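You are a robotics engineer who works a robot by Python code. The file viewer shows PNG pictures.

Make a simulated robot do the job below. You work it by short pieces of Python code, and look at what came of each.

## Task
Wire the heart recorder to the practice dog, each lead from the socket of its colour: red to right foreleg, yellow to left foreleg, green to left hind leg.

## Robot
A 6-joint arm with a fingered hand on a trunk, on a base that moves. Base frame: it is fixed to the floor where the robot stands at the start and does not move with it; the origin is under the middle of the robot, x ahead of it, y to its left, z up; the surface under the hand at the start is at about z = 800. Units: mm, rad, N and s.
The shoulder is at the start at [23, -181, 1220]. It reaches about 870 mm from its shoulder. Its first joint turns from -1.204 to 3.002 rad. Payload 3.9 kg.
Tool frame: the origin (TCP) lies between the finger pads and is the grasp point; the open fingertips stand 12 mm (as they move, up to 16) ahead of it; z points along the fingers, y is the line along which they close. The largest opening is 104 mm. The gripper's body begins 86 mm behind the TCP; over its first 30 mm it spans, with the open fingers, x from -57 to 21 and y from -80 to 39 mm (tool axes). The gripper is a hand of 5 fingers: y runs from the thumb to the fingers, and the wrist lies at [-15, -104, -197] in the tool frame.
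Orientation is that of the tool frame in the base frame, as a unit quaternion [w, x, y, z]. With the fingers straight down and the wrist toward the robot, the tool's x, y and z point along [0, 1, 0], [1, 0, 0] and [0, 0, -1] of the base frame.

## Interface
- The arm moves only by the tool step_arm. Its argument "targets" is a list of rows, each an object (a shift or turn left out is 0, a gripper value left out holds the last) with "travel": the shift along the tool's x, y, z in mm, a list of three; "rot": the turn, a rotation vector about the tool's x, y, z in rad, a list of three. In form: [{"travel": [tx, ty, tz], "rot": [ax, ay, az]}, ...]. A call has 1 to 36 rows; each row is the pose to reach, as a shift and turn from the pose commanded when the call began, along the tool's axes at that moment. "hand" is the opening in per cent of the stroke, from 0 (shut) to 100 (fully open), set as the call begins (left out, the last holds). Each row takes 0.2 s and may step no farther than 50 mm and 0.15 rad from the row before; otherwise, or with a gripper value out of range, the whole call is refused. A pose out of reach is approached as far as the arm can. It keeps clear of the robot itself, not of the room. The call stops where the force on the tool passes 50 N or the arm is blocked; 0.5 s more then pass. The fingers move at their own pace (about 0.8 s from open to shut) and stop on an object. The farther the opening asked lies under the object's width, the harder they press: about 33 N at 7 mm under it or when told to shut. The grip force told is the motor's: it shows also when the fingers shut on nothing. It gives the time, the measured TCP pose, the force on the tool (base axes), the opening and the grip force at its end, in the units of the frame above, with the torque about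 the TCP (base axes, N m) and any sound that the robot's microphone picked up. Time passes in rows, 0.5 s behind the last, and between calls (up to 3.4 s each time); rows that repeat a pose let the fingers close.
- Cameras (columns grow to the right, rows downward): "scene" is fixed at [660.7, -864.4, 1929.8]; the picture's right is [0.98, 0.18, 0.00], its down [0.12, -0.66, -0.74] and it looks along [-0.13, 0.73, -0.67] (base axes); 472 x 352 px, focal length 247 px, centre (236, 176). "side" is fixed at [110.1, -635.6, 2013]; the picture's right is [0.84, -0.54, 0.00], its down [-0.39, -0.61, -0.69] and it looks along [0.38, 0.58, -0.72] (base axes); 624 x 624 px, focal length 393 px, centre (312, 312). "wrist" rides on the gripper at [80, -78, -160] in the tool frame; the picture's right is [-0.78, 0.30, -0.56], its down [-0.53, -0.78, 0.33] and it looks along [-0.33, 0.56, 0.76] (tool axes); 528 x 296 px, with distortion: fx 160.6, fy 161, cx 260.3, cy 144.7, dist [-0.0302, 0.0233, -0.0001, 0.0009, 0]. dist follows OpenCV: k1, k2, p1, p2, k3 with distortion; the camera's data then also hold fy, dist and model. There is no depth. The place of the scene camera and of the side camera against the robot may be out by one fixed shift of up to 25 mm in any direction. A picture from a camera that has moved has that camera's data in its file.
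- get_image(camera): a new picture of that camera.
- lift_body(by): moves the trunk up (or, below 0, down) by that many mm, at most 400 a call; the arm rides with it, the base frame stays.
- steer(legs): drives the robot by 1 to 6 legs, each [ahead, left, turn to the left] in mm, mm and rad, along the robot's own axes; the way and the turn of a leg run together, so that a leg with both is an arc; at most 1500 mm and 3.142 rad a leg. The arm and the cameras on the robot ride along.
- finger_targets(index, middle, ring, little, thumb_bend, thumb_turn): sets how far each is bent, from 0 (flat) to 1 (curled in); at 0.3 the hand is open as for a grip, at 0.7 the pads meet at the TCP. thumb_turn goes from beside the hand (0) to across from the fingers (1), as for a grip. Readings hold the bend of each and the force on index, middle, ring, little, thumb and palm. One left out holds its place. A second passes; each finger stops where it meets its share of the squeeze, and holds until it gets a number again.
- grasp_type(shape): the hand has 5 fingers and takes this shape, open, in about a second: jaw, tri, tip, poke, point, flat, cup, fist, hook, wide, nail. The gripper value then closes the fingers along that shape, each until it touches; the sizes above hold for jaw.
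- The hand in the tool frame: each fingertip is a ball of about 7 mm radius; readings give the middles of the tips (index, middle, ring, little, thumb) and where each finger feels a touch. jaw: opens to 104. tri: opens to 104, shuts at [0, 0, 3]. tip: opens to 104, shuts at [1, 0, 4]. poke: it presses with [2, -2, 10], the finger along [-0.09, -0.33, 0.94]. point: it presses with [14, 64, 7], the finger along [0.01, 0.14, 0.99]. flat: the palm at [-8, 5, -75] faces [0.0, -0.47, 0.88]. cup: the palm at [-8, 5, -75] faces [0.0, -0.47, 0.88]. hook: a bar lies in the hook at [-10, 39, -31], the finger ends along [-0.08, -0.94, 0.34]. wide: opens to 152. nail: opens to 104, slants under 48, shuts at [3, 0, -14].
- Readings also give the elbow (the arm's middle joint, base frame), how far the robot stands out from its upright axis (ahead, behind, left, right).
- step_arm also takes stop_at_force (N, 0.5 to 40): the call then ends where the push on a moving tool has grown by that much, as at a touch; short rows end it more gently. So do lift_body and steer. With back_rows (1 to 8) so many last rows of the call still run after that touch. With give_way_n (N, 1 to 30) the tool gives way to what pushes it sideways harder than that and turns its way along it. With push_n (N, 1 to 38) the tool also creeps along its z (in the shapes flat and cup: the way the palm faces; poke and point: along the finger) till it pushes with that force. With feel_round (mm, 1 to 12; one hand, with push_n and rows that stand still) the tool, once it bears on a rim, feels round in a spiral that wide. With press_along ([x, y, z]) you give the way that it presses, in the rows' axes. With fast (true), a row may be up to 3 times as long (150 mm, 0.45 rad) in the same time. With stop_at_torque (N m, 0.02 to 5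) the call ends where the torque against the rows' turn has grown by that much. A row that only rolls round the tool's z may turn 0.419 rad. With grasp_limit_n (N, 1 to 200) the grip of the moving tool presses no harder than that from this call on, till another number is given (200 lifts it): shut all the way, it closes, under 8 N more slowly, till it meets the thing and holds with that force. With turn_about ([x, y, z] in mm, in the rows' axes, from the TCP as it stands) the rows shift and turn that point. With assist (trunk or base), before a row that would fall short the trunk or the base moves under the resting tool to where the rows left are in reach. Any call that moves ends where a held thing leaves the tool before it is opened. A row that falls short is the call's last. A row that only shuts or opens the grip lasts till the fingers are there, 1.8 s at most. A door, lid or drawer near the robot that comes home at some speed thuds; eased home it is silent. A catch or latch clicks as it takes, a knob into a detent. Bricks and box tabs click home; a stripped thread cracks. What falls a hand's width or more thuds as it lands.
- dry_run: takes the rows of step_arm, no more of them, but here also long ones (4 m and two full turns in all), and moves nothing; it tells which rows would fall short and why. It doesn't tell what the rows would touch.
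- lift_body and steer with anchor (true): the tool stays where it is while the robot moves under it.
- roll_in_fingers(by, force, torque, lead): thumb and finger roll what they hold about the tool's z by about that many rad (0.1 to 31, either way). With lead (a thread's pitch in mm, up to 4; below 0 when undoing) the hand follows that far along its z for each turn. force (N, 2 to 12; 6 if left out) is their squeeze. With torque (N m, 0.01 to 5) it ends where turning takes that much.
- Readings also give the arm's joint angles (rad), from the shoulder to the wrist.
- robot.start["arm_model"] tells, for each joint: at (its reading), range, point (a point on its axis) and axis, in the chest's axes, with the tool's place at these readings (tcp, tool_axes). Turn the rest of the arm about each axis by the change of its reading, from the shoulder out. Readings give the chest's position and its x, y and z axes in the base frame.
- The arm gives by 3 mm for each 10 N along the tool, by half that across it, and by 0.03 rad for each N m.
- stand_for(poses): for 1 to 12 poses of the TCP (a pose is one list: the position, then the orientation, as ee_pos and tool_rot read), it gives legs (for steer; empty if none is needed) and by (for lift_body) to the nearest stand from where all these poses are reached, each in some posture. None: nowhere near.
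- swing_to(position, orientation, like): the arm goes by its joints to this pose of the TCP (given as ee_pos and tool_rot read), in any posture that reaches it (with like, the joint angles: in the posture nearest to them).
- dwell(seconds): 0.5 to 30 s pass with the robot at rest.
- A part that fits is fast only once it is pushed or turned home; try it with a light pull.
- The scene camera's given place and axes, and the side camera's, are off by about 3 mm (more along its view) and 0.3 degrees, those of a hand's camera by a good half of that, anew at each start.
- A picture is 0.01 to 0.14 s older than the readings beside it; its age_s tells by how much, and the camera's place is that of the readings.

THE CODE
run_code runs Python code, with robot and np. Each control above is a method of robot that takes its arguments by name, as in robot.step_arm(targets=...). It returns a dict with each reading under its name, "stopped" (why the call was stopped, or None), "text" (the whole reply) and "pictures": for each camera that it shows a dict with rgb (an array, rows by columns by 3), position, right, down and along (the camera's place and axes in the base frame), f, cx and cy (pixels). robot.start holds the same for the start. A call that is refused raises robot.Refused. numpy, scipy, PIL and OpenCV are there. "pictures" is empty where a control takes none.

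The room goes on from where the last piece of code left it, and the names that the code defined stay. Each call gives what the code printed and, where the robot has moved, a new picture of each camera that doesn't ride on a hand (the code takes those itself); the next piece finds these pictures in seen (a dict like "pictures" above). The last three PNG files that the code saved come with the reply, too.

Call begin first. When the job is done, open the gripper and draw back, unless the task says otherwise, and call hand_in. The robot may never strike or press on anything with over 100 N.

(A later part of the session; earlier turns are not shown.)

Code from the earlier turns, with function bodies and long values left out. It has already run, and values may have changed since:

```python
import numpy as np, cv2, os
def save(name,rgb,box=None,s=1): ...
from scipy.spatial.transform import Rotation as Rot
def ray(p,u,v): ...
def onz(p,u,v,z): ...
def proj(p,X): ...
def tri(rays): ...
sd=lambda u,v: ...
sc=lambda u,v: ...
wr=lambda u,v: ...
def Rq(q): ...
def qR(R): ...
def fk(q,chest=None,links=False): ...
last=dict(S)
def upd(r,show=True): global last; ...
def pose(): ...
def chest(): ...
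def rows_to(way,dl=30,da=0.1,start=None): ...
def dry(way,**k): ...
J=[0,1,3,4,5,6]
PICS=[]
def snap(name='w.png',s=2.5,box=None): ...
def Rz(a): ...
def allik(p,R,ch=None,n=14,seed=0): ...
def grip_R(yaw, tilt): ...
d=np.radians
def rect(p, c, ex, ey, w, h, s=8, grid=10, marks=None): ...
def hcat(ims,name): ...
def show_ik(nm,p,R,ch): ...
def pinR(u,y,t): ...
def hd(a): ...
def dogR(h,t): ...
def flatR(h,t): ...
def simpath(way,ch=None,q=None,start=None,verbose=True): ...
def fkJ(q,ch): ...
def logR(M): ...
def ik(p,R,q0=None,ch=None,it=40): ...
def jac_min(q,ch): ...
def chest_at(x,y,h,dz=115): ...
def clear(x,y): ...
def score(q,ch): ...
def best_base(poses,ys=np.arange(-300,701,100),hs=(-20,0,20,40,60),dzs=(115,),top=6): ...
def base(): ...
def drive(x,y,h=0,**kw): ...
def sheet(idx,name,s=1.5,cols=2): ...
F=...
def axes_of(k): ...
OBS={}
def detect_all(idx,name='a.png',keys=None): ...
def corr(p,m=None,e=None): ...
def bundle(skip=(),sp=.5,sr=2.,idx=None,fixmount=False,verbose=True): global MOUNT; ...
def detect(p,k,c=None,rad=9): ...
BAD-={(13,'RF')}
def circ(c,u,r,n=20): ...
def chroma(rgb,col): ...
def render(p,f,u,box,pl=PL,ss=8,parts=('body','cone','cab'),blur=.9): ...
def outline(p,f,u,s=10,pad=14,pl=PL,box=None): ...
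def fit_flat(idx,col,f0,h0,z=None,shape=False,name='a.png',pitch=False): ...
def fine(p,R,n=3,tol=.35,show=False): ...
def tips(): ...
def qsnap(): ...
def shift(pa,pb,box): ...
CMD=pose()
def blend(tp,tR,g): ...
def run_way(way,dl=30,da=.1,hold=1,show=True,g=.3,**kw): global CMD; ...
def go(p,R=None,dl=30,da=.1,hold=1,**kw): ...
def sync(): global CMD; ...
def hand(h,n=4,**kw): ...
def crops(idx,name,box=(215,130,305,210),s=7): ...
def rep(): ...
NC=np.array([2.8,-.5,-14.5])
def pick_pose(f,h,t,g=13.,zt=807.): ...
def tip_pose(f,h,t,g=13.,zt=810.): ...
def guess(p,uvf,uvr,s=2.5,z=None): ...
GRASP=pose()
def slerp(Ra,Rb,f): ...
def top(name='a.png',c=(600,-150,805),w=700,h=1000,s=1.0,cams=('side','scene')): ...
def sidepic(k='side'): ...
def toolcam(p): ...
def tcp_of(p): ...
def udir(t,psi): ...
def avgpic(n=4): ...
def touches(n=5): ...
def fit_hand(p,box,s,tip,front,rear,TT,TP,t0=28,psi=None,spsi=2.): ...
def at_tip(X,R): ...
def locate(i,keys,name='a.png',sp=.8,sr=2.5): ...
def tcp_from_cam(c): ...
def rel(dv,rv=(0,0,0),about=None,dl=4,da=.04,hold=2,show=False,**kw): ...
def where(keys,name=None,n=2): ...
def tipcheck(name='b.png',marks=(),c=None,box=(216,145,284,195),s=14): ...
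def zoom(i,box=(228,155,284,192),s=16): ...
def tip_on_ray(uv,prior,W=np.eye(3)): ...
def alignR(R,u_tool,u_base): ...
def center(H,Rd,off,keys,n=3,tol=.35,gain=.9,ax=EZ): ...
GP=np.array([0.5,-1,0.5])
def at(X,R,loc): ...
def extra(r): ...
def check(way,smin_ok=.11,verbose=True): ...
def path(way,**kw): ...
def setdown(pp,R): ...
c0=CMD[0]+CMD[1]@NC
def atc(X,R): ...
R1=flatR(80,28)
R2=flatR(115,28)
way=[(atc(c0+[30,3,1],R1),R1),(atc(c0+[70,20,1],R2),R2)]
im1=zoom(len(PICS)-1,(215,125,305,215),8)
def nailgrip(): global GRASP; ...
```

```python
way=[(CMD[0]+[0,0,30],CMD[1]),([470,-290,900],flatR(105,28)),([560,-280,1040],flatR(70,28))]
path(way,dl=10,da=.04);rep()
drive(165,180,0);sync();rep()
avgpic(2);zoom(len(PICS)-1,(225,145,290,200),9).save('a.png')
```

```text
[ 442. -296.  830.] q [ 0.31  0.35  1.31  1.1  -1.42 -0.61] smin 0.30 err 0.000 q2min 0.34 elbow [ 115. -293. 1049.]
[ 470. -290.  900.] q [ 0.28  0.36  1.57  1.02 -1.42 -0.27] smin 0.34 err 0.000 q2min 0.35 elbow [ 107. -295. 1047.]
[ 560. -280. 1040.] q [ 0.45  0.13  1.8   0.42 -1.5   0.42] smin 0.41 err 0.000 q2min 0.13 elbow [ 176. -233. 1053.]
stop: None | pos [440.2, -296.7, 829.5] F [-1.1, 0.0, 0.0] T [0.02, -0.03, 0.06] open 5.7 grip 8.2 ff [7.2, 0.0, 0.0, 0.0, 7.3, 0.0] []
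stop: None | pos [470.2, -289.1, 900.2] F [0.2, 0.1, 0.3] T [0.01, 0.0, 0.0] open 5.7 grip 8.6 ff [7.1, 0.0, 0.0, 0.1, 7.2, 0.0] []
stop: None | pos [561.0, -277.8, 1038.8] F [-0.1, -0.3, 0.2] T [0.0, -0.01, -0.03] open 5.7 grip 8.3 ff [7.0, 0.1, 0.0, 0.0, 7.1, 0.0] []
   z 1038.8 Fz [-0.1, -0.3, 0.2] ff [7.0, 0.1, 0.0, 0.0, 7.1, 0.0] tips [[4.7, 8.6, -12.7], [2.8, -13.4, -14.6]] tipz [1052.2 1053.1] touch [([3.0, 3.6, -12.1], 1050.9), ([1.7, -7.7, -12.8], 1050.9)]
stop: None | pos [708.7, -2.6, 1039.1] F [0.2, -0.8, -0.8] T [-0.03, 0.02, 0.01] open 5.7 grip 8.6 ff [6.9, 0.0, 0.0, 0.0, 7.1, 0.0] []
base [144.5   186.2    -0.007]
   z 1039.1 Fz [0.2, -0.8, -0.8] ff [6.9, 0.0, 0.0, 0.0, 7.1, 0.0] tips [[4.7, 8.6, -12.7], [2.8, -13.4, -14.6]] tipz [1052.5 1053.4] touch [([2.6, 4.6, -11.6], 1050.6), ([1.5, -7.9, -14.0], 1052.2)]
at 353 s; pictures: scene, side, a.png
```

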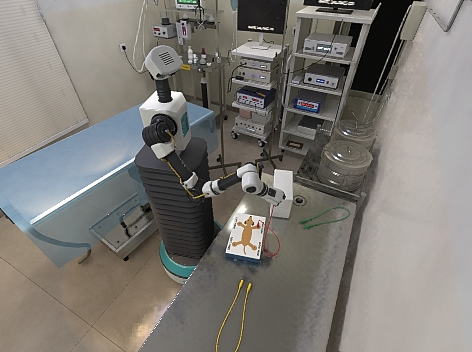

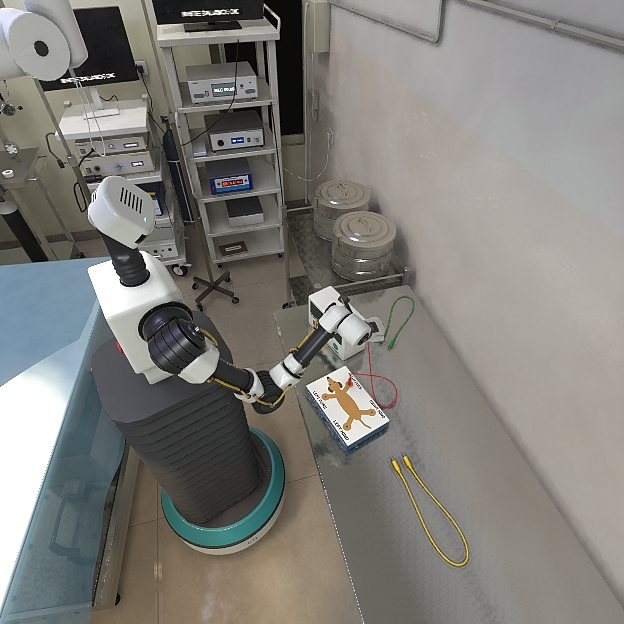

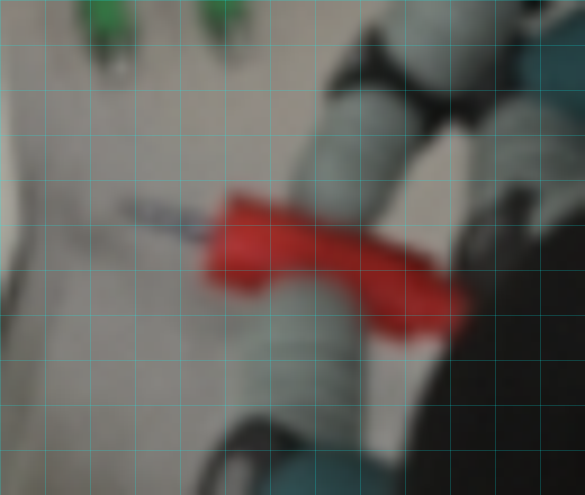

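```python
def check_anchor(x,y,h,n=10):
    b=base();q=np.array(last['joint angles'],float);smin=9;emax=0;q2=9;dz=last['chest position'][2]-1220.5
    for i in range(1,n+1):
        bb=b+(np.array([x,y,d(h)])-b)*i/n;ch=chest_at(*bb,dz);q,e=ik(*CMD,q,ch);smin=min(smin,jac_min(q,ch));emax=max(emax,e);q2=min(q2,q[1])
    print('anchor q',q[J].round(2),'smin %.2f err %.3f q2min %.2f'%(smin,emax,q2),'clear',np.round(clear(x,y)));return emax<2e-3 and smin>.11 and q2>-.1
def drive(x,y,h=0,**kw):
    b=base();dv=Rz(-b[2])@np.array([x-b[0],y-b[1],0]);legs=[]
    assert min(clear(x,y))>312
    if np.linalg.norm(dv)>3: legs.append([float(dv[0]),float(dv[1]),0.])
    if abs(d(h)-b[2])>.02: legs.append([0.,0.,float(d(h)-b[2])])
    r=upd(robot.steer(legs=legs,**kw));print('base',base(),extra(r));sync();return r
def anchor(x,y,h=0):
    assert check_anchor(x,y,h);return drive(x,y,h,anchor=True)
path([([700,-10,1040],flatR(55,28))],dl=10,da=.04)
anchor(225,350,0)
path([([680,20,1030],flatR(30,28))],dl=10,da=.04)
anchor(285,510,0)
path([([640,100,1010],flatR(10,28))],dl=10,da=.04);rep()
snap('a.png')
```

```text
[ 700.  -10. 1040.] q [ 0.37 -0.09  1.88 -0.11 -1.46  0.74] smin 0.41 err 0.000 q2min -0.09 elbow [ 302.   32. 1040.]
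stop: None | pos [699.7, -10.4, 1039.9] F [0.6, 0.1, 0.1] T [0.0, 0.04, 0.01] open 5.5 grip 8.3 ff [6.8, 0.1, 0.0, 0.1, 6.6, 0.1] []
anchor q [-0.03  0.8   2.1   0.53 -1.18  1.18] smin 0.21 err 0.000 q2min -0.03 clear [341. 379.]
stop: None | pos [699.7, -9.3, 1039.8] F [-0.6, 0.6, -0.8] T [0.01, -0.01, 0.04] open 5.5 grip 8.1 ff [6.9, 0.0, 0.0, 0.0, 7.0, 0.1] []
base [226.5   350.2    -0.002] []
[ 680.   20. 1030.] q [ 0.05  0.29  2.17 -0.11 -1.53  1.27] smin 0.22 err 0.000 q2min 0.29 elbow [ 280.   75. 1022.]
stop: None | pos [679.4, 21.0, 1031.8] F [-0.1, -1.1, 0.3] T [0.01, -0.01, 0.0] open 5.5 grip 8.0 ff [6.9, 0.0, 0.0, 0.1, 7.0, 0.0] []
anchor q [-0.74  1.61  2.07  0.25 -0.73  2.44] smin 0.07 err 0.309 q2min 0.38 clear [332. 368.]
Traceback (most recent call last):
  File "code68", line 18, in <module>
    anchor(285,510,0)
    ~~~~~~^^^^^^^^^^^
  File "code68", line 14, in anchor
    assert check_anchor(x,y,h);return drive(x,y,h,anchor=True)
           ~~~~~~~~~~~~^^^^^^^
AssertionError
at 363 s; pictures: scene, side
```

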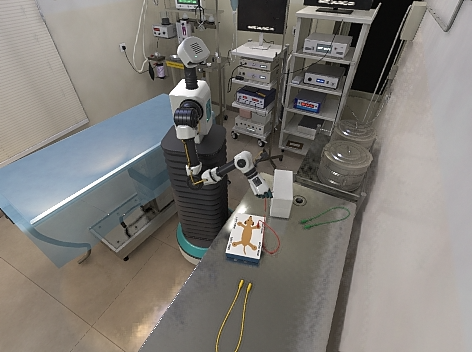

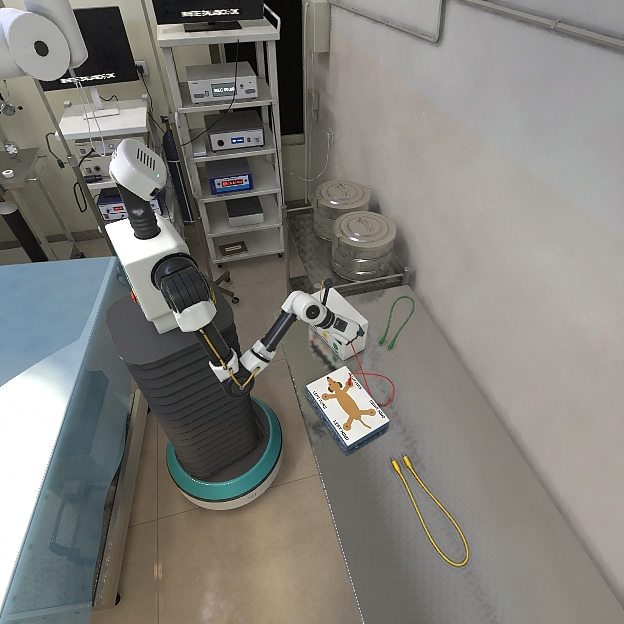

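```python
path([([630,5,1010],flatR(15,28))],dl=10,da=.04)
drive(266,460,0)
path([([615,100,980],flatR(5,28))],dl=10,da=.04)
drive(306,560,0)
path([([590,170,950],flatR(1,28))],dl=10,da=.04);rep()
snap('a.png')
```

```text
[ 630.    5. 1010.] q [-0.08  0.21  2.22 -0.34 -1.56  1.45] smin 0.27 err 0.000 q2min 0.21 elbow [ 240.  100. 1014.]
stop: None | pos [629.8, 6.3, 1010.4] F [0.2, -0.2, -1.1] T [-0.04, -0.01, 0.03] open 5.5 grip 7.6 ff [6.9, 0.0, 0.0, 0.1, 7.1, 0.0] []
stop: None | pos [670.5, 116.3, 1009.2] F [-0.1, -0.4, -0.2] T [-0.01, 0.0, 0.0] open 5.5 grip 8.2 ff [6.9, 0.1, 0.0, 0.0, 7.0, 0.0] []
base [267.4   465.6    -0.005] []
[615. 100. 980.] q [-0.26  0.22  2.25 -0.44 -1.54  1.67] smin 0.27 err 0.000 q2min 0.22 elbow [ 221.  209. 1018.]
stop: None | pos [613.9, 100.9, 980.6] F [-0.7, 0.5, 0.0] T [0.0, -0.01, 0.02] open 5.5 grip 7.7 ff [7.0, 0.0, 0.1, 0.1, 6.8, 0.1] []
stop: None | pos [653.0, 194.0, 979.3] F [-0.6, 0.4, -0.2] T [0.02, -0.05, 0.0] open 5.5 grip 8.3 ff [7.1, 0.0, 0.0, 0.0, 7.0, 0.0] []
base [302.2 554.6  -0. ] []
[590. 170. 950.] q [-0.52  0.36  2.3  -0.42 -1.46  1.94] smin 0.22 err 0.000 q2min 0.24 elbow [ 181.  256. 1054.]
stop: None | pos [589.1, 168.3, 951.9] F [0.2, -0.7, -0.7] T [0.03, -0.01, -0.02] open 5.2 grip 7.9 ff [6.9, 0.0, 0.0, 0.0, 6.7, 0.0] []
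   z 951.9 Fz [0.2, -0.7, -0.7] ff [6.9, 0.0, 0.0, 0.0, 6.7, 0.0] tips [[3.6, 7.7, -13.1], [1.5, -13.0, -14.6]] tipz [965.2 965.4] touch [([3.1, 3.5, -11.3], 963.3), ([1.6, -7.5, -13.0], 964.1)]
pic 85
at 373 s; pictures: scene, side, a.png
```

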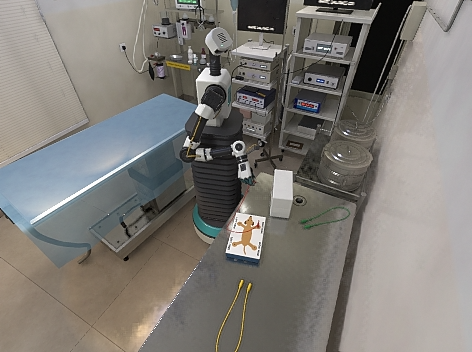

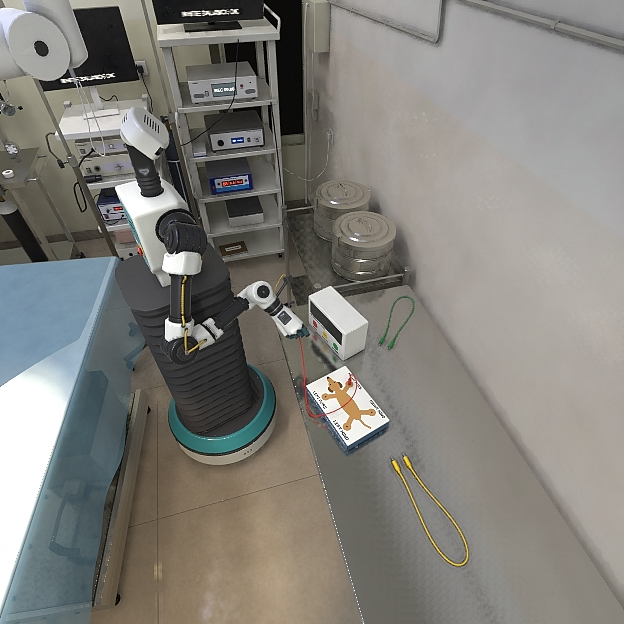

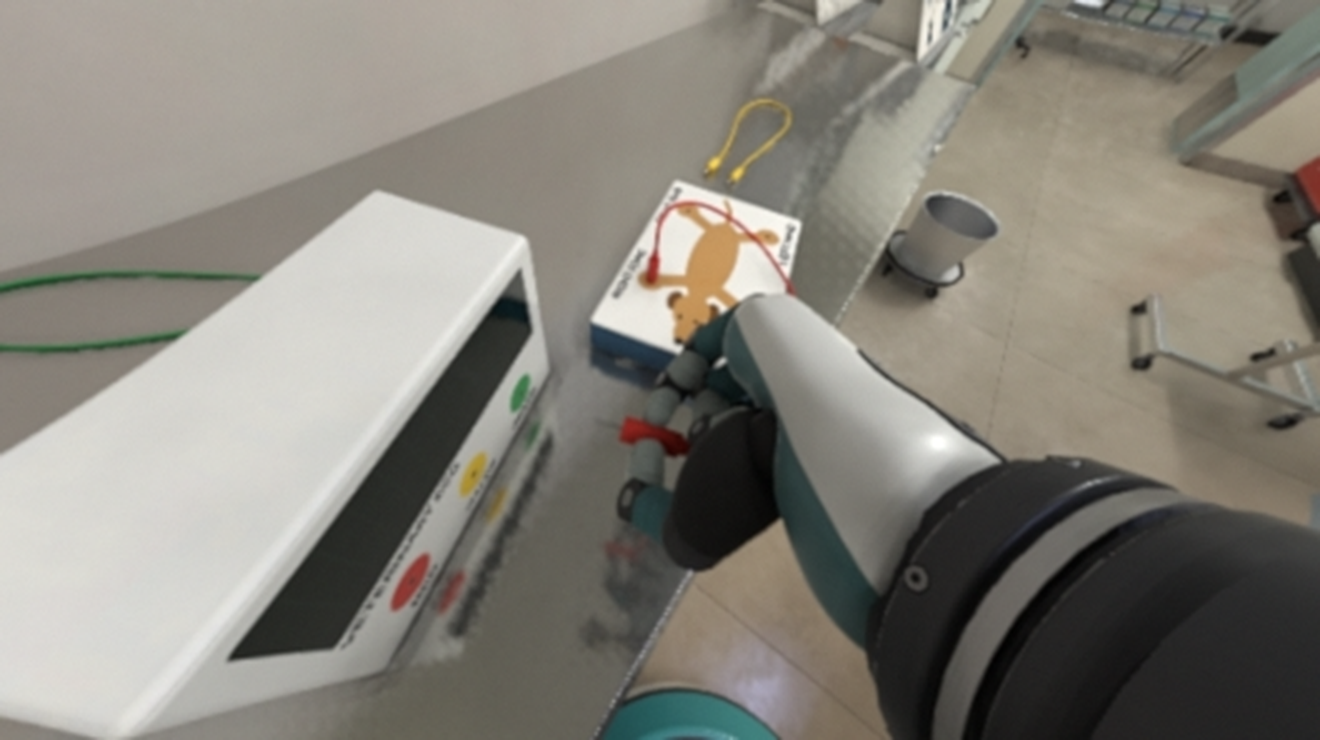

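```python
drive(345,660,0)
i0=len(PICS)
for X,t in [([590,235,885],40),([610,250,860],45),([625,259,850],34)]:
    R=flatR(1,t);path([(at(X,R,NC),R)],dl=8,da=.04);avgpic(2)
detect_all(list(range(i0-1,len(PICS))),'b.png',['sG','sY','sR','RH','LH'])
save('a.png',PICS[-2]['rgb'],None,2.5)
```

```text
stop: None | pos [632.6, 279.5, 953.3] F [-0.8, -0.2, 0.1] T [0.0, 0.01, -0.03] open 5.2 grip 8.1 ff [7.2, 0.1, 0.0, 0.0, 6.8, 0.1] []
base [347.4   666.1    -0.001] []
[597. 235. 872.] q [-0.81  0.53  1.98 -0.66 -0.92  2.61] smin 0.22 err 0.000 q2min 0.43 elbow [ 170.  315. 1120.]
stop: None | pos [596.1, 232.9, 870.2] F [-0.8, 0.4, -0.8] T [-0.02, -0.02, -0.04] open 5.1 grip 8.0 ff [7.0, 0.0, 0.1, 0.1, 6.8, 0.0] []
[618. 250. 848.] q [-0.7   0.39  1.83 -0.83 -0.79  2.67] smin 0.27 err 0.000 q2min 0.39 elbow [ 179.  355. 1084.]
stop: None | pos [619.8, 249.7, 847.5] F [-0.1, 0.0, -0.5] T [0.01, 0.01, -0.01] open 5.2 grip 8.4 ff [7.5, 0.0, 0.0, 0.0, 7.3, 0.1] []
[631. 259. 836.] q [-0.58  0.31  1.88 -0.61 -0.97  2.25] smin 0.29 err 0.000 q2min 0.31 elbow [ 207.  380. 1057.]
stop: None | pos [631.8, 257.8, 837.8] F [0.8, -0.4, -0.1] T [-0.02, 0.02, -0.02] open 5.2 grip 8.1 ff [7.4, 0.1, 0.0, 0.0, 7.3, 0.0] []
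at 381 s; pictures: scene, side, b.png, a.png
```

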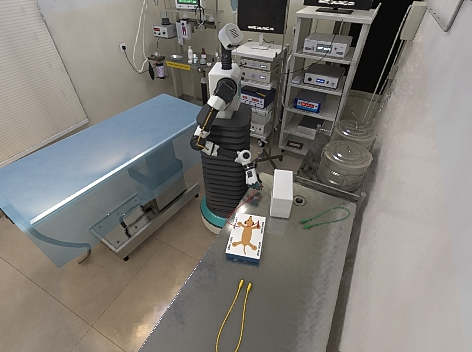

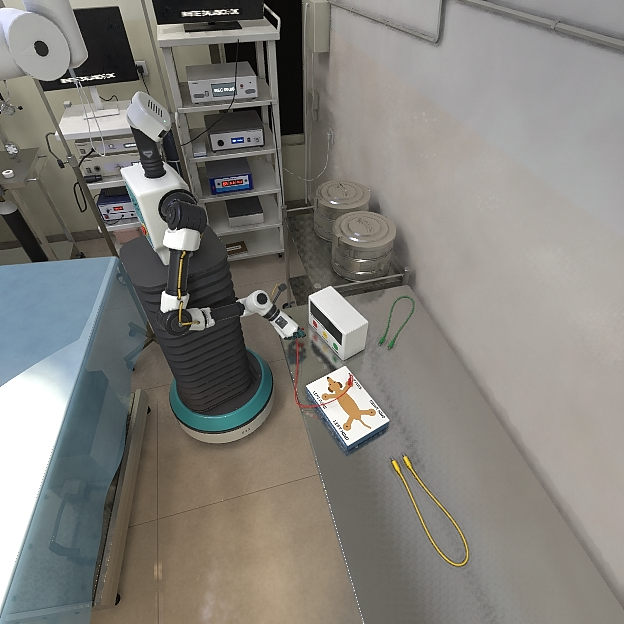

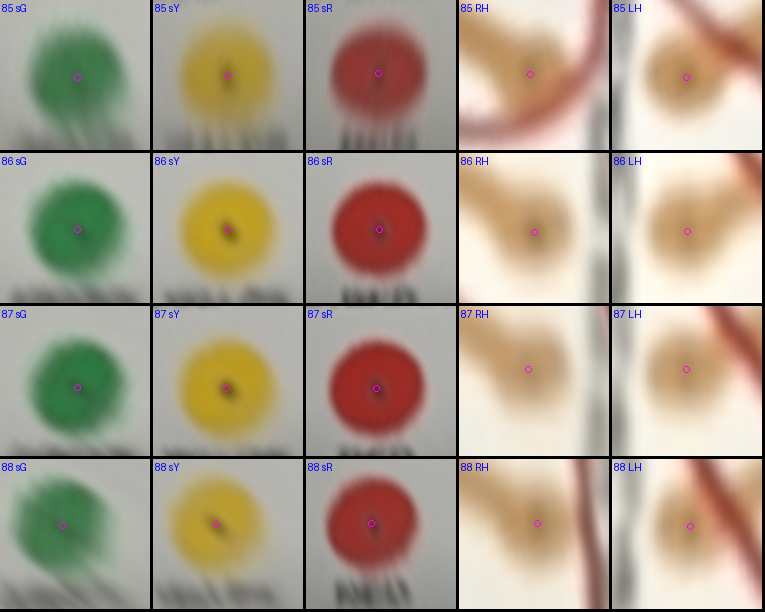

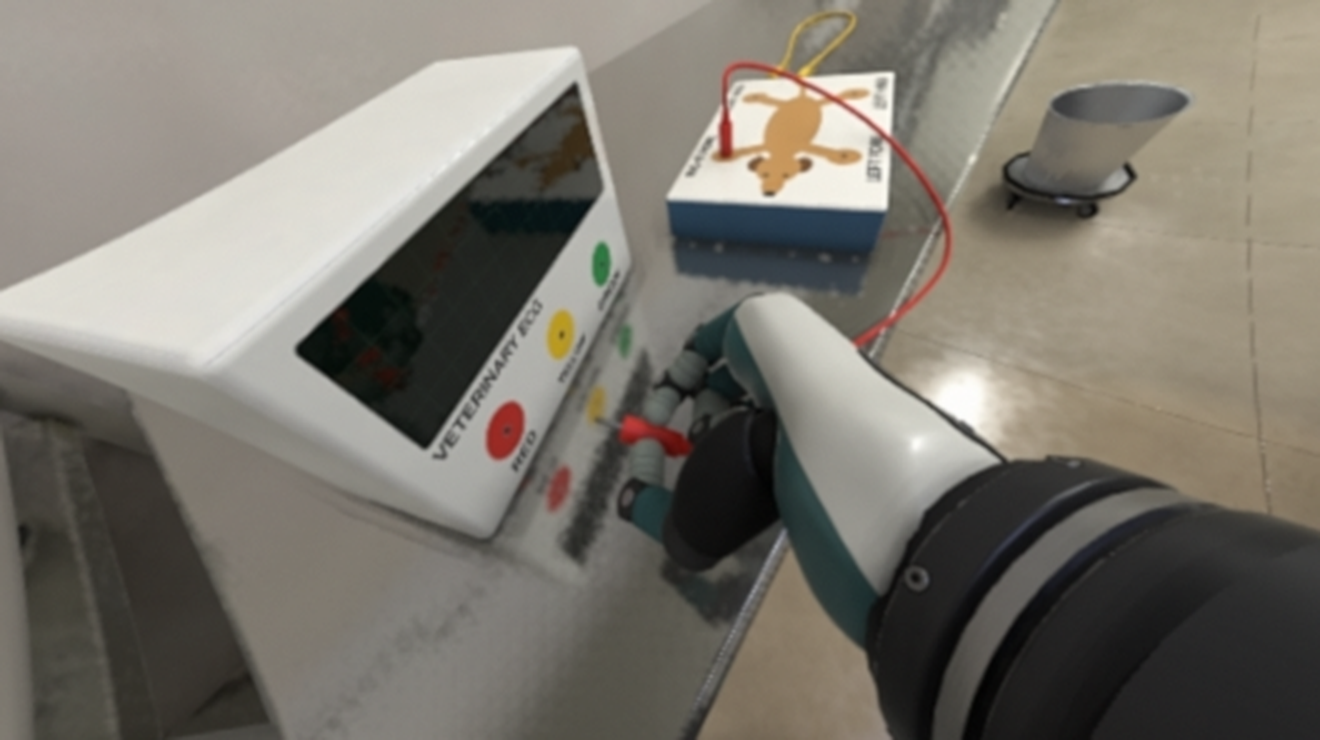

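```python
for i in range(85,89):
    for k in ('RH','LH'): BAD.add((i,k))
print(sorted({i for i,k in OBS}))
good=set(range(3,14))|{45,85,86,87,88}|{i for i,k in OBS if 55<=i<=57}
bundle(idx=good,sp=.6,verbose=False)
v=F['sR']-F['sG'];HN=np.degrees(np.arctan2(-v[0],v[1]));print('normal heading',HN)
TT,TP=touches();print(TT,TP)
hcat([zoom(87),zoom(88)],'a.png')
```

```text
[3, 4, 5, 6, 7, 8, 9, 10, 11, 12, 13, 45, 46, 48, 49, 50, 51, 52, 53, 54, 56, 57, 58, 59, 60, 61, 62, 63, 64, 65, 66, 67, 68, 69, 70, 71, 72, 73, 85, 86, 87, 88]
LF [540.86 -42.17 842.06] [0.48 0.39 0.7 ]
LH [ 536.58 -172.24  842.3 ] [0.46 0.38 0.76]
RF [640.92 -45.32 842.04] [0.53 0.36 0.76]
RH [ 636.61 -175.41  842.31] [0.58 0.35 0.82]
sG [697.73 119.46 841.85] [0.56 0.42 0.66]
sR [695.37 259.65 841.84] [0.67 0.5  0.69]
sY [696.54 189.48 841.92] [0.6  0.47 0.66]
mount [ 0.96 -2.06 -3.32  1.87 -3.27  0.22] [0.53 0.41 0.73 1.46 1.21 1.47]
rms 0.24988834880748936 []
normal heading 0.9653137468672512
[[  3.2    3.92 -11.24]
 [  1.98  -7.14 -12.88]] [[  3.6   7.7 -13.1]
 [  1.5 -13.  -14.6]]
at 382 s; pictures: scene, side, a.png
```

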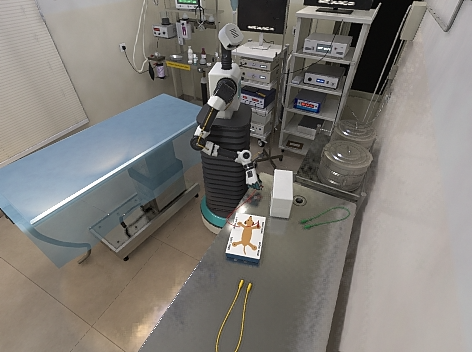

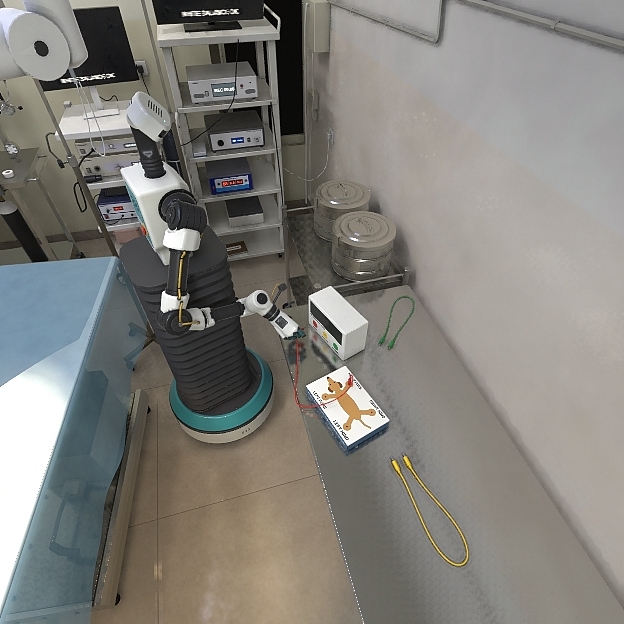

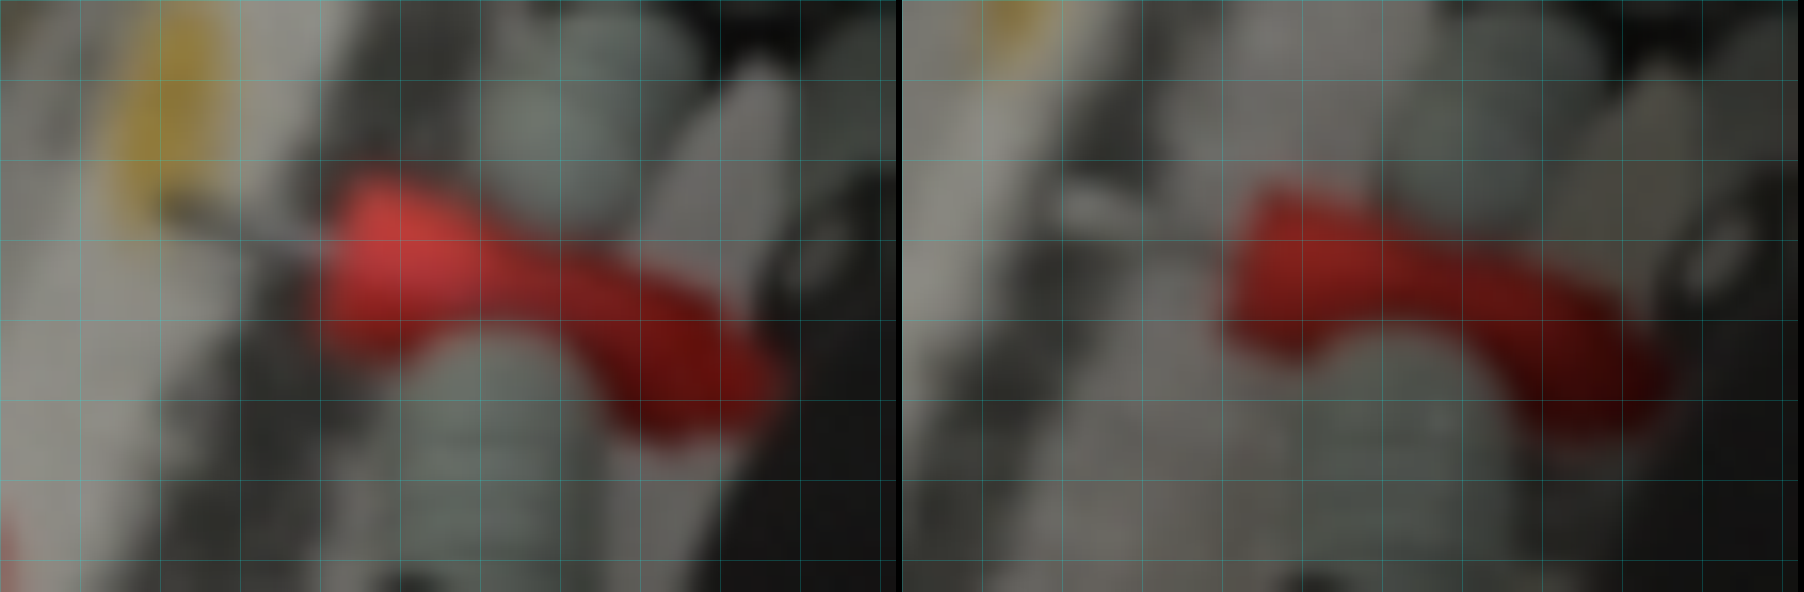

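```python
pc=TT.mean(0)*.6+TP.mean(0)*.4
TIP=tip_on_ray((228+160/16,155+203/16),pc+27.5*udir(26,-2.5),np.diag([1,1,1.]));UU=(TIP-pc)/np.linalg.norm(TIP-pc)
print(pc,TIP,'t',np.degrees(np.arctan2(UU[2],UU[0])),'psi',np.degrees(np.arcsin(UU[1])))
N=hd(HN);H=F['sR'];Rs=alignR(flatR(HN,26),UU,N);SK=['sG','sY','sR']
def approach(H,N,Rs,dists,keys):
    offs=[];off=np.zeros(3);roff=np.zeros(3)
    for s_ in dists:
        Rc=Rot.from_rotvec(-roff).as_matrix()@Rs;tg=H-N*s_-off
        way=[(at_tip(tg,Rc),Rc)];assert check(way,verbose=False);r=go(*way[0],dl=5,da=.03,hold=2,g=0,show=False)
        assert not r['stopped'],r['stopped']
        a,B,c=where(keys);e=a+B@TIP-tg;offs.append(np.r_[e,logR(B@Rc.T)]);m=np.mean(offs[-3:],0);off,roff=m[:3],m[3:]
        print('  s',s_,'tip-hole',(a+B@TIP-H).round(2),'off',e.round(2),'rot',logR(B@Rs.T).round(3))
    return off,roff,c
off,roff,c=approach(H,N,Rs,[36,28,21,15],SK)
tipcheck('b.png',marks=[H],c=c,box=(196,135,284,195),s=11);save('a.png',PICS[-1]['rgb'],None,2.5)
```

```text
[  2.574  -2.026 -12.776] [26.528 -3.305 -0.945] t 26.28417243932931 psi -2.7407704376095046
pose corr [-0.77 -0.44  0.21 -0.36 -1.36  0.52] res {'sG': [-0.1, 0.8], 'sY': [0.1, -0.4], 'sR': [-0.3, -0.4]}
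  s 36 tip-hole [-36.61  -1.66  -0.79] off [-0.61 -1.05 -0.79] rot [ 0.    -0.005  0.006]
pose corr [-0.29  1.31 -0.33 -1.73 -0.38 -0.02] res {'sG': [0.2, 0.0], 'sY': [0.0, -0.2], 'sR': [-0.3, 0.5]}
  s 28 tip-hole [-28.27  -0.45  -1.31] off [-0.88 -1.03 -2.1 ] rot [ 0.002 -0.    -0.004]
pose corr [-0.46  1.07 -0.58 -1.14 -0.8  -0.17] res {'sY': [0.2, -0.5], 'sR': [-0.4, 0.9]}
  s 21 tip-hole [-20.41   0.34  -0.61] off [-0.16 -0.35 -2.06] rot [ 0.001  0.003 -0.003]
pose corr [-0.58  0.19  0.37 -1.03 -1.06  0.06] res {'sY': [-0.2, 0.9], 'sR': [-0.0, -0.6]}
  s 15 tip-hole [-14.99   1.29   0.88] off [-0.54  0.73 -0.76] rot [ 0.002  0.002 -0.001]
at 387 s; pictures: scene, side, b.png, a.png
```

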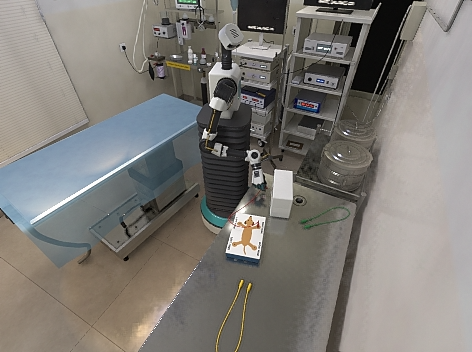

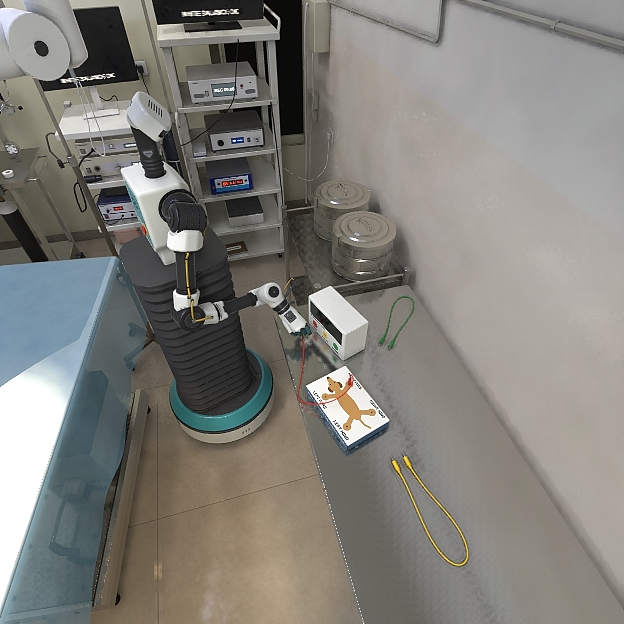

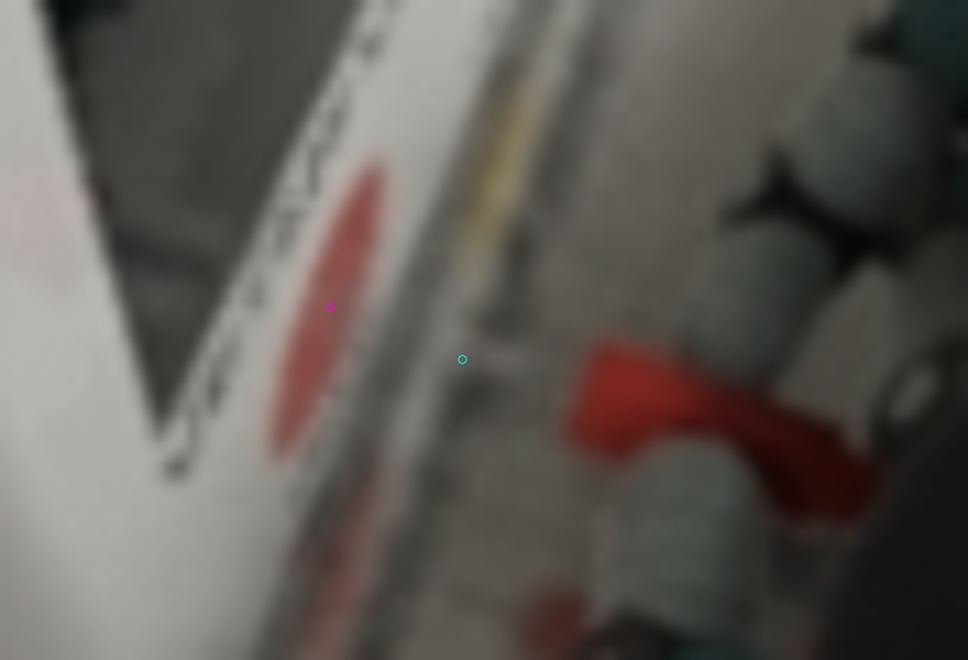

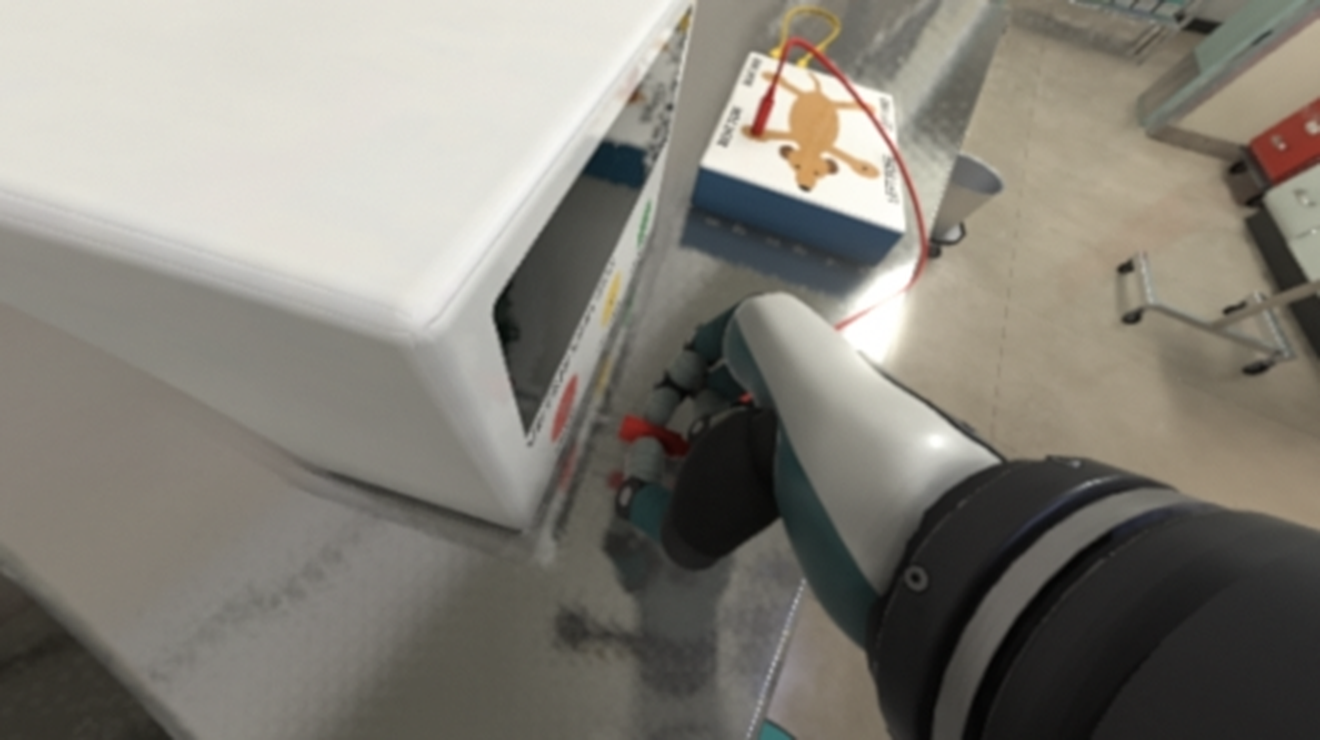

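```python
def probe(H,N,Rs,off,roff,lat=np.zeros(3),depth=6,s0=4,fs=2):
    Rc=Rot.from_rotvec(-roff).as_matrix()@Rs
    go(at_tip(H-N*s0-off+lat,Rc),Rc,dl=3,da=.03,hold=2,g=0,show=False)
    r=go(at_tip(H+N*depth-off+lat,Rc),Rc,dl=.6,hold=0,g=0,stop_at_force=fs,show=False);st=r['stopped']
    r=upd(robot.step_arm(targets=[{}]*3),False);avgpic(2)
    a,B=pose();a2,B2=tcp_of(PICS[-1]);e=(a+B@TIP+a2+B2@TIP)/2-H
    print('probe',(st or '')[:18],'depth %.1f'%(e@N),'tip-hole',e.round(1),'F',r['mean force'],r['finger forces'][::4],extra(r));return e@N
probe(H,N,Rs,off,roff)
tipcheck('b.png',marks=[H],c=corr(PICS[-1]),box=(210,140,284,200),s=12)
```

```text
probe stopped in row 8:  depth -0.7 tip-hole [-0.7 -1.3  0.8] F [-0.84, -0.3, -0.06] [7.8, 7.2] []
at 391 s; pictures: scene, side, b.png
```

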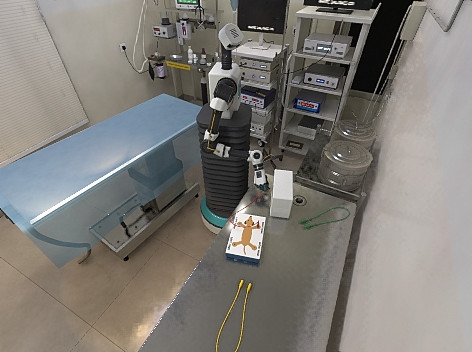

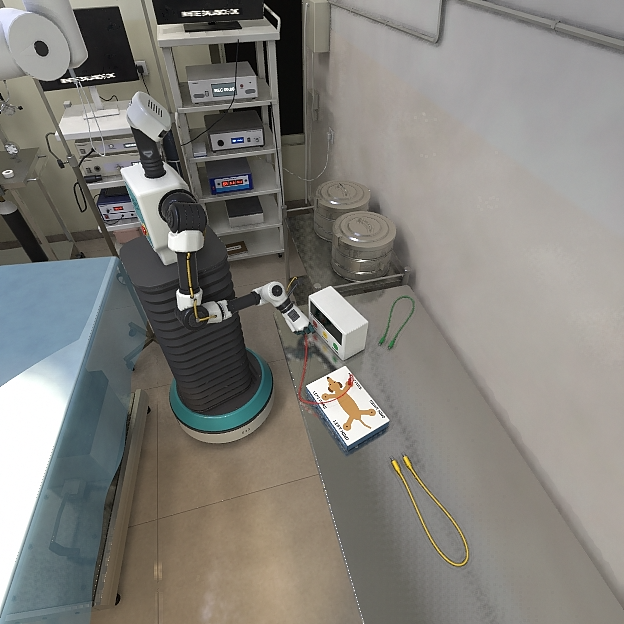

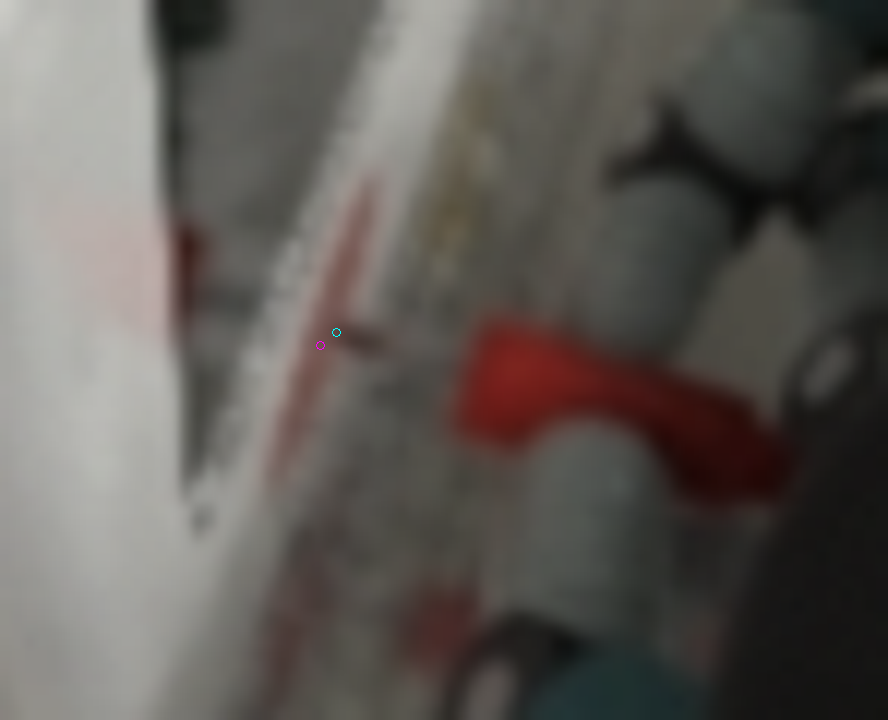

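```python
def run_way(way,dl=30,da=.1,hold=1,show=True,g=.3,**kw):
    global CMD
    rows=rows_to(way,dl,da,start=CMD);assert len(rows)+hold<=36,len(rows)
    p0,R0=CMD;r=upd(robot.step_arm(targets=rows+[rows[-1]]*hold,**kw),show)
    tp,tR=np.array(way[-1][0],float),way[-1][1]
    if r['stopped'] and "on the row's line" in r['stopped'] and len(way)==1 and np.linalg.norm(tp-p0)>.5:
        v=tp-p0;f=np.clip((pose()[0]-p0)@v/(v@v),0,1);CMD=(p0+f*v,slerp(R0,tR,f))
    elif r['stopped'] or 'push_n' in kw or 'give_way_n' in kw or np.linalg.norm(pose()[0]-tp)>(5 if np.linalg.norm(r['force'])<3 else 12): CMD=pose()
    else: CMD=blend(tp,tR,g if np.linalg.norm(r['force'])<2.5 else 0)
    return r
Rc=Rot.from_rotvec(-roff).as_matrix()@Rs;p0=at_tip(H-off,Rc);CMD=(p0+N*((pose()[0]-p0)@N),Rc)
los=np.array([0,-.43,-.9]);ims=[]
for s_ in (1.6,-1.6,3.2,-3.2):
    go(CMD[0]-N*3,dl=2,g=0,show=False)
    dep=probe(H,N,Rs,off,roff,lat=los*s_);ims.append(tipcheck(None,box=(220,150,265,190),s=10))
    if dep>1.8:break
hcat(ims,'b.png');print(s_)
```

```text
probe stopped in row 8:  depth -1.5 tip-hole [-1.4 -1.9 -0.6] F [-0.32, 0.12, 0.06] [6.9, 6.9] []
probe stopped in row 10: depth 2.3 tip-hole [2.3 0.2 3.2] F [-0.85, 0.28, 0.11] [7.8, 7.9] []
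-1.6
at 400 s; pictures: scene, side, b.png
```

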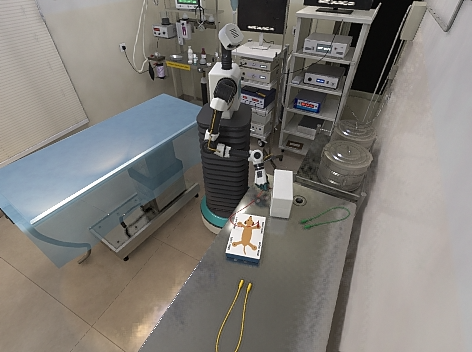

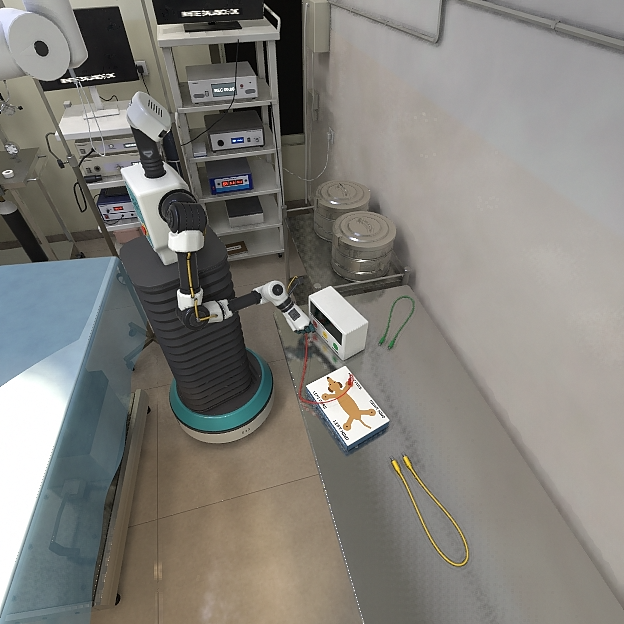

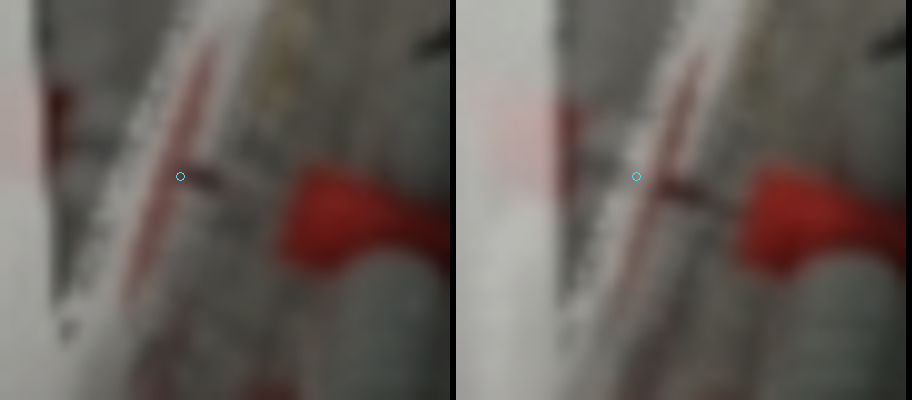

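```python
def push(N,n,fmax,step=1.5,loc=None,H=None,ims=None,box=(220,150,280,195)):
    snapped=False
    for k in range(n):
        Fm=np.array(last.get('mean force',last['force']));lat=Fm-N*(Fm@N);lat=np.clip(lat*.2,-.6,.6)
        r=rel(lat+N*step,dl=.8,hold=4);ex=extra(r);snapped|=bool(ex)
        p=qsnap();a,B=pose();a2,B2=tcp_of(p);e=(a+B@loc+a2+B2@loc)/2-H
        print('pt-hole',e.round(1),r['stopped'],'F',r.get('mean force'),r['finger forces'][::4],r['opening'],[t for t in r.get('touch',[]) if t],ex)
        if ims is not None: PICS.append(p);ims.append(zoom(len(PICS)-1,box,7))
        if r['stopped'] or -np.array(r['mean force'])@N>fmax:break
    return snapped
ims=[];push(N,6,6,loc=TIP,H=H,ims=ims);hcat(ims[-4:],'b.png')
```

```text
pt-hole [ 2.  -0.3  3.1] None F [-2.49, 1.21, 0.09] [13.9, 15.4] 4.8 [[1.9, 3.6, -10.0], [3.8, -8.2, -9.9]] []
pt-hole [3.3 0.3 2.4] None F [-3.84, 1.38, -0.18] [14.4, 15.3] 4.4 [[2.7, 4.0, -10.0], [4.1, -8.2, -10.2]] []
pt-hole [5.5 0.5 2.9] None F [-2.86, 0.64, -0.35] [14.6, 15.2] 4.4 [[2.9, 3.7, -9.8], [3.9, -8.2, -9.1]] []
pt-hole [5.8 0.7 2.6] None F [-3.86, 0.37, -0.23] [15.7, 15.0] 4.4 [[2.8, 4.2, -10.1], [3.5, -8.3, -10.6]] []
pt-hole [7.4 0.  2.1] None F [-4.86, 0.94, 0.38] [15.6, 15.7] 4.4 [[2.4, 4.0, -10.5], [4.5, -8.5, -9.7]] []
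pt-hole [7.5 0.3 2.8] None F [-6.2, 0.21, 0.29] [16.3, 15.2] 4.4 [[3.0, 4.5, -9.1], [4.6, -7.8, -11.6]] []
at 408 s; pictures: scene, side, b.png
```

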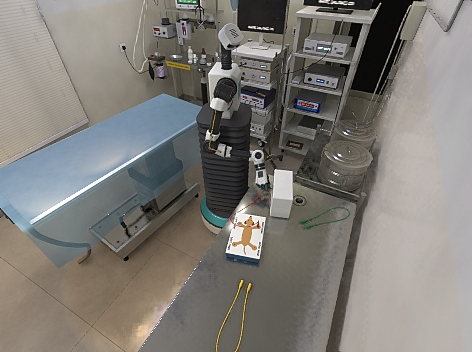

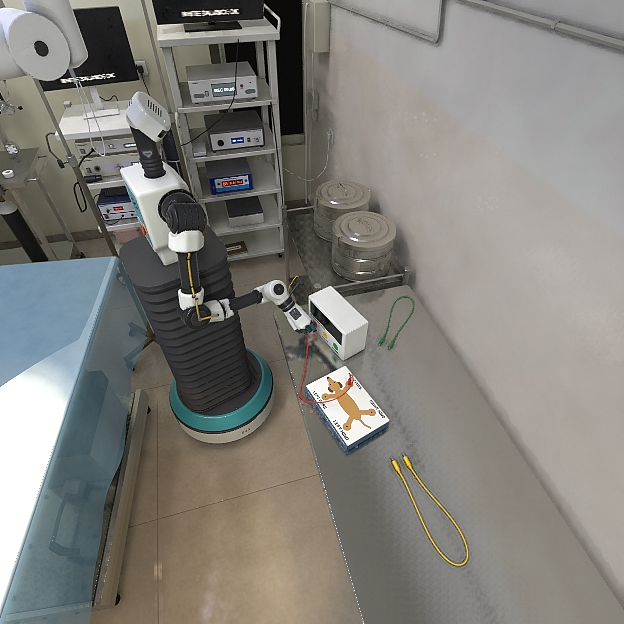

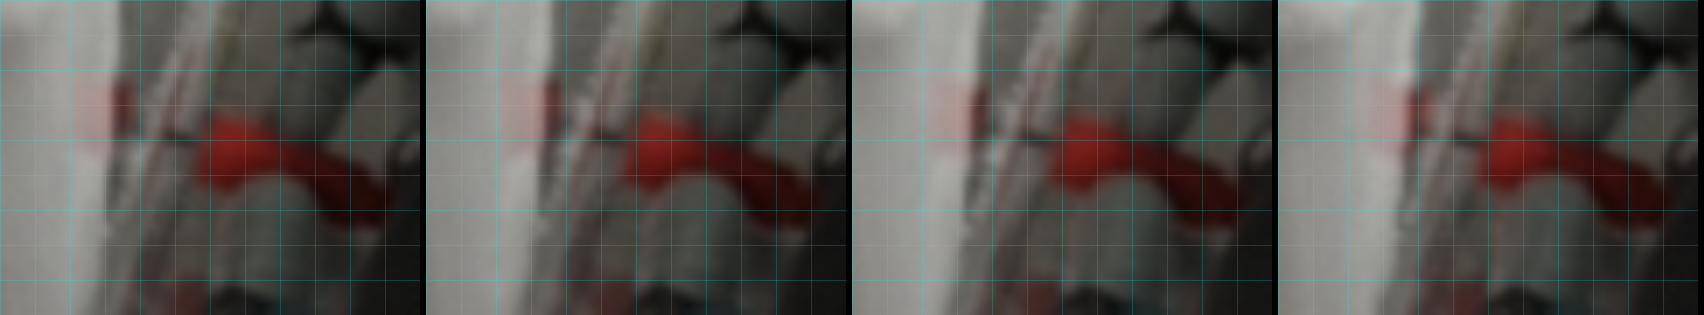

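```python
r=rel(-N*2,dl=1,hold=3);print(r['mean force'])
hand(24,6);sync()
rel([0,0,30]-N*8,dl=5)
upd(robot.grasp_type(shape='tip'),False);hand(30,6,grasp_limit_n=6)
Rg=flatR(HN,46)
path([(at(H-N*45+[0,0,30],Rg,GP),Rg)],dl=6,da=.04)
a,B,c=where(['sG','sY','sR','LF'],'c.png');print(a+B@GP-H)
save('a.png',PICS[-1]['rgb'],None,2.5);outline(c,H-N*6.5,N,12).save('b.png')
```

```text
[-3.61, 0.09, 0.42]
stop: None | pos [680.1, 258.1, 831.5] F [0.8, 0.8, -0.1] T [0.01, 0.0, 0.01] open 26.1 grip 0.2 ff [0.0, 0.1, 0.0, 0.1, 0.0, 0.1] []
stop: None | pos [673.2, 258.5, 863.1] F [-0.4, -0.1, 0.0] T [0.01, -0.02, -0.03] open 29.9 grip 0.1 ff [0.0, 0.1, 0.0, 0.0, 0.1, 0.1] []
[650. 258. 872.] q [-0.63  0.36  1.9  -0.76 -0.85  2.53] smin 0.29 err 0.000 q2min 0.28 elbow [ 198.  365. 1070.]
stop: None | pos [650.8, 257.8, 871.2] F [0.4, 0.8, 0.6] T [-0.01, -0.02, 0.02] open 29.9 grip 0.1 ff [0.0, 0.1, 0.0, 0.1, 0.0, 0.0] []
pose corr [-0.45  0.55 -1.28 -0.58  1.18  1.18] res {'sG': [0.7, 0.2], 'sY': [0.8, 0.1], 'sR': [-4.8, 0.3], 'LF': [0.2, -0.4]}
[-43.652   0.122  30.595]
at 419 s; pictures: scene, side, c.png, a.png, b.png
```

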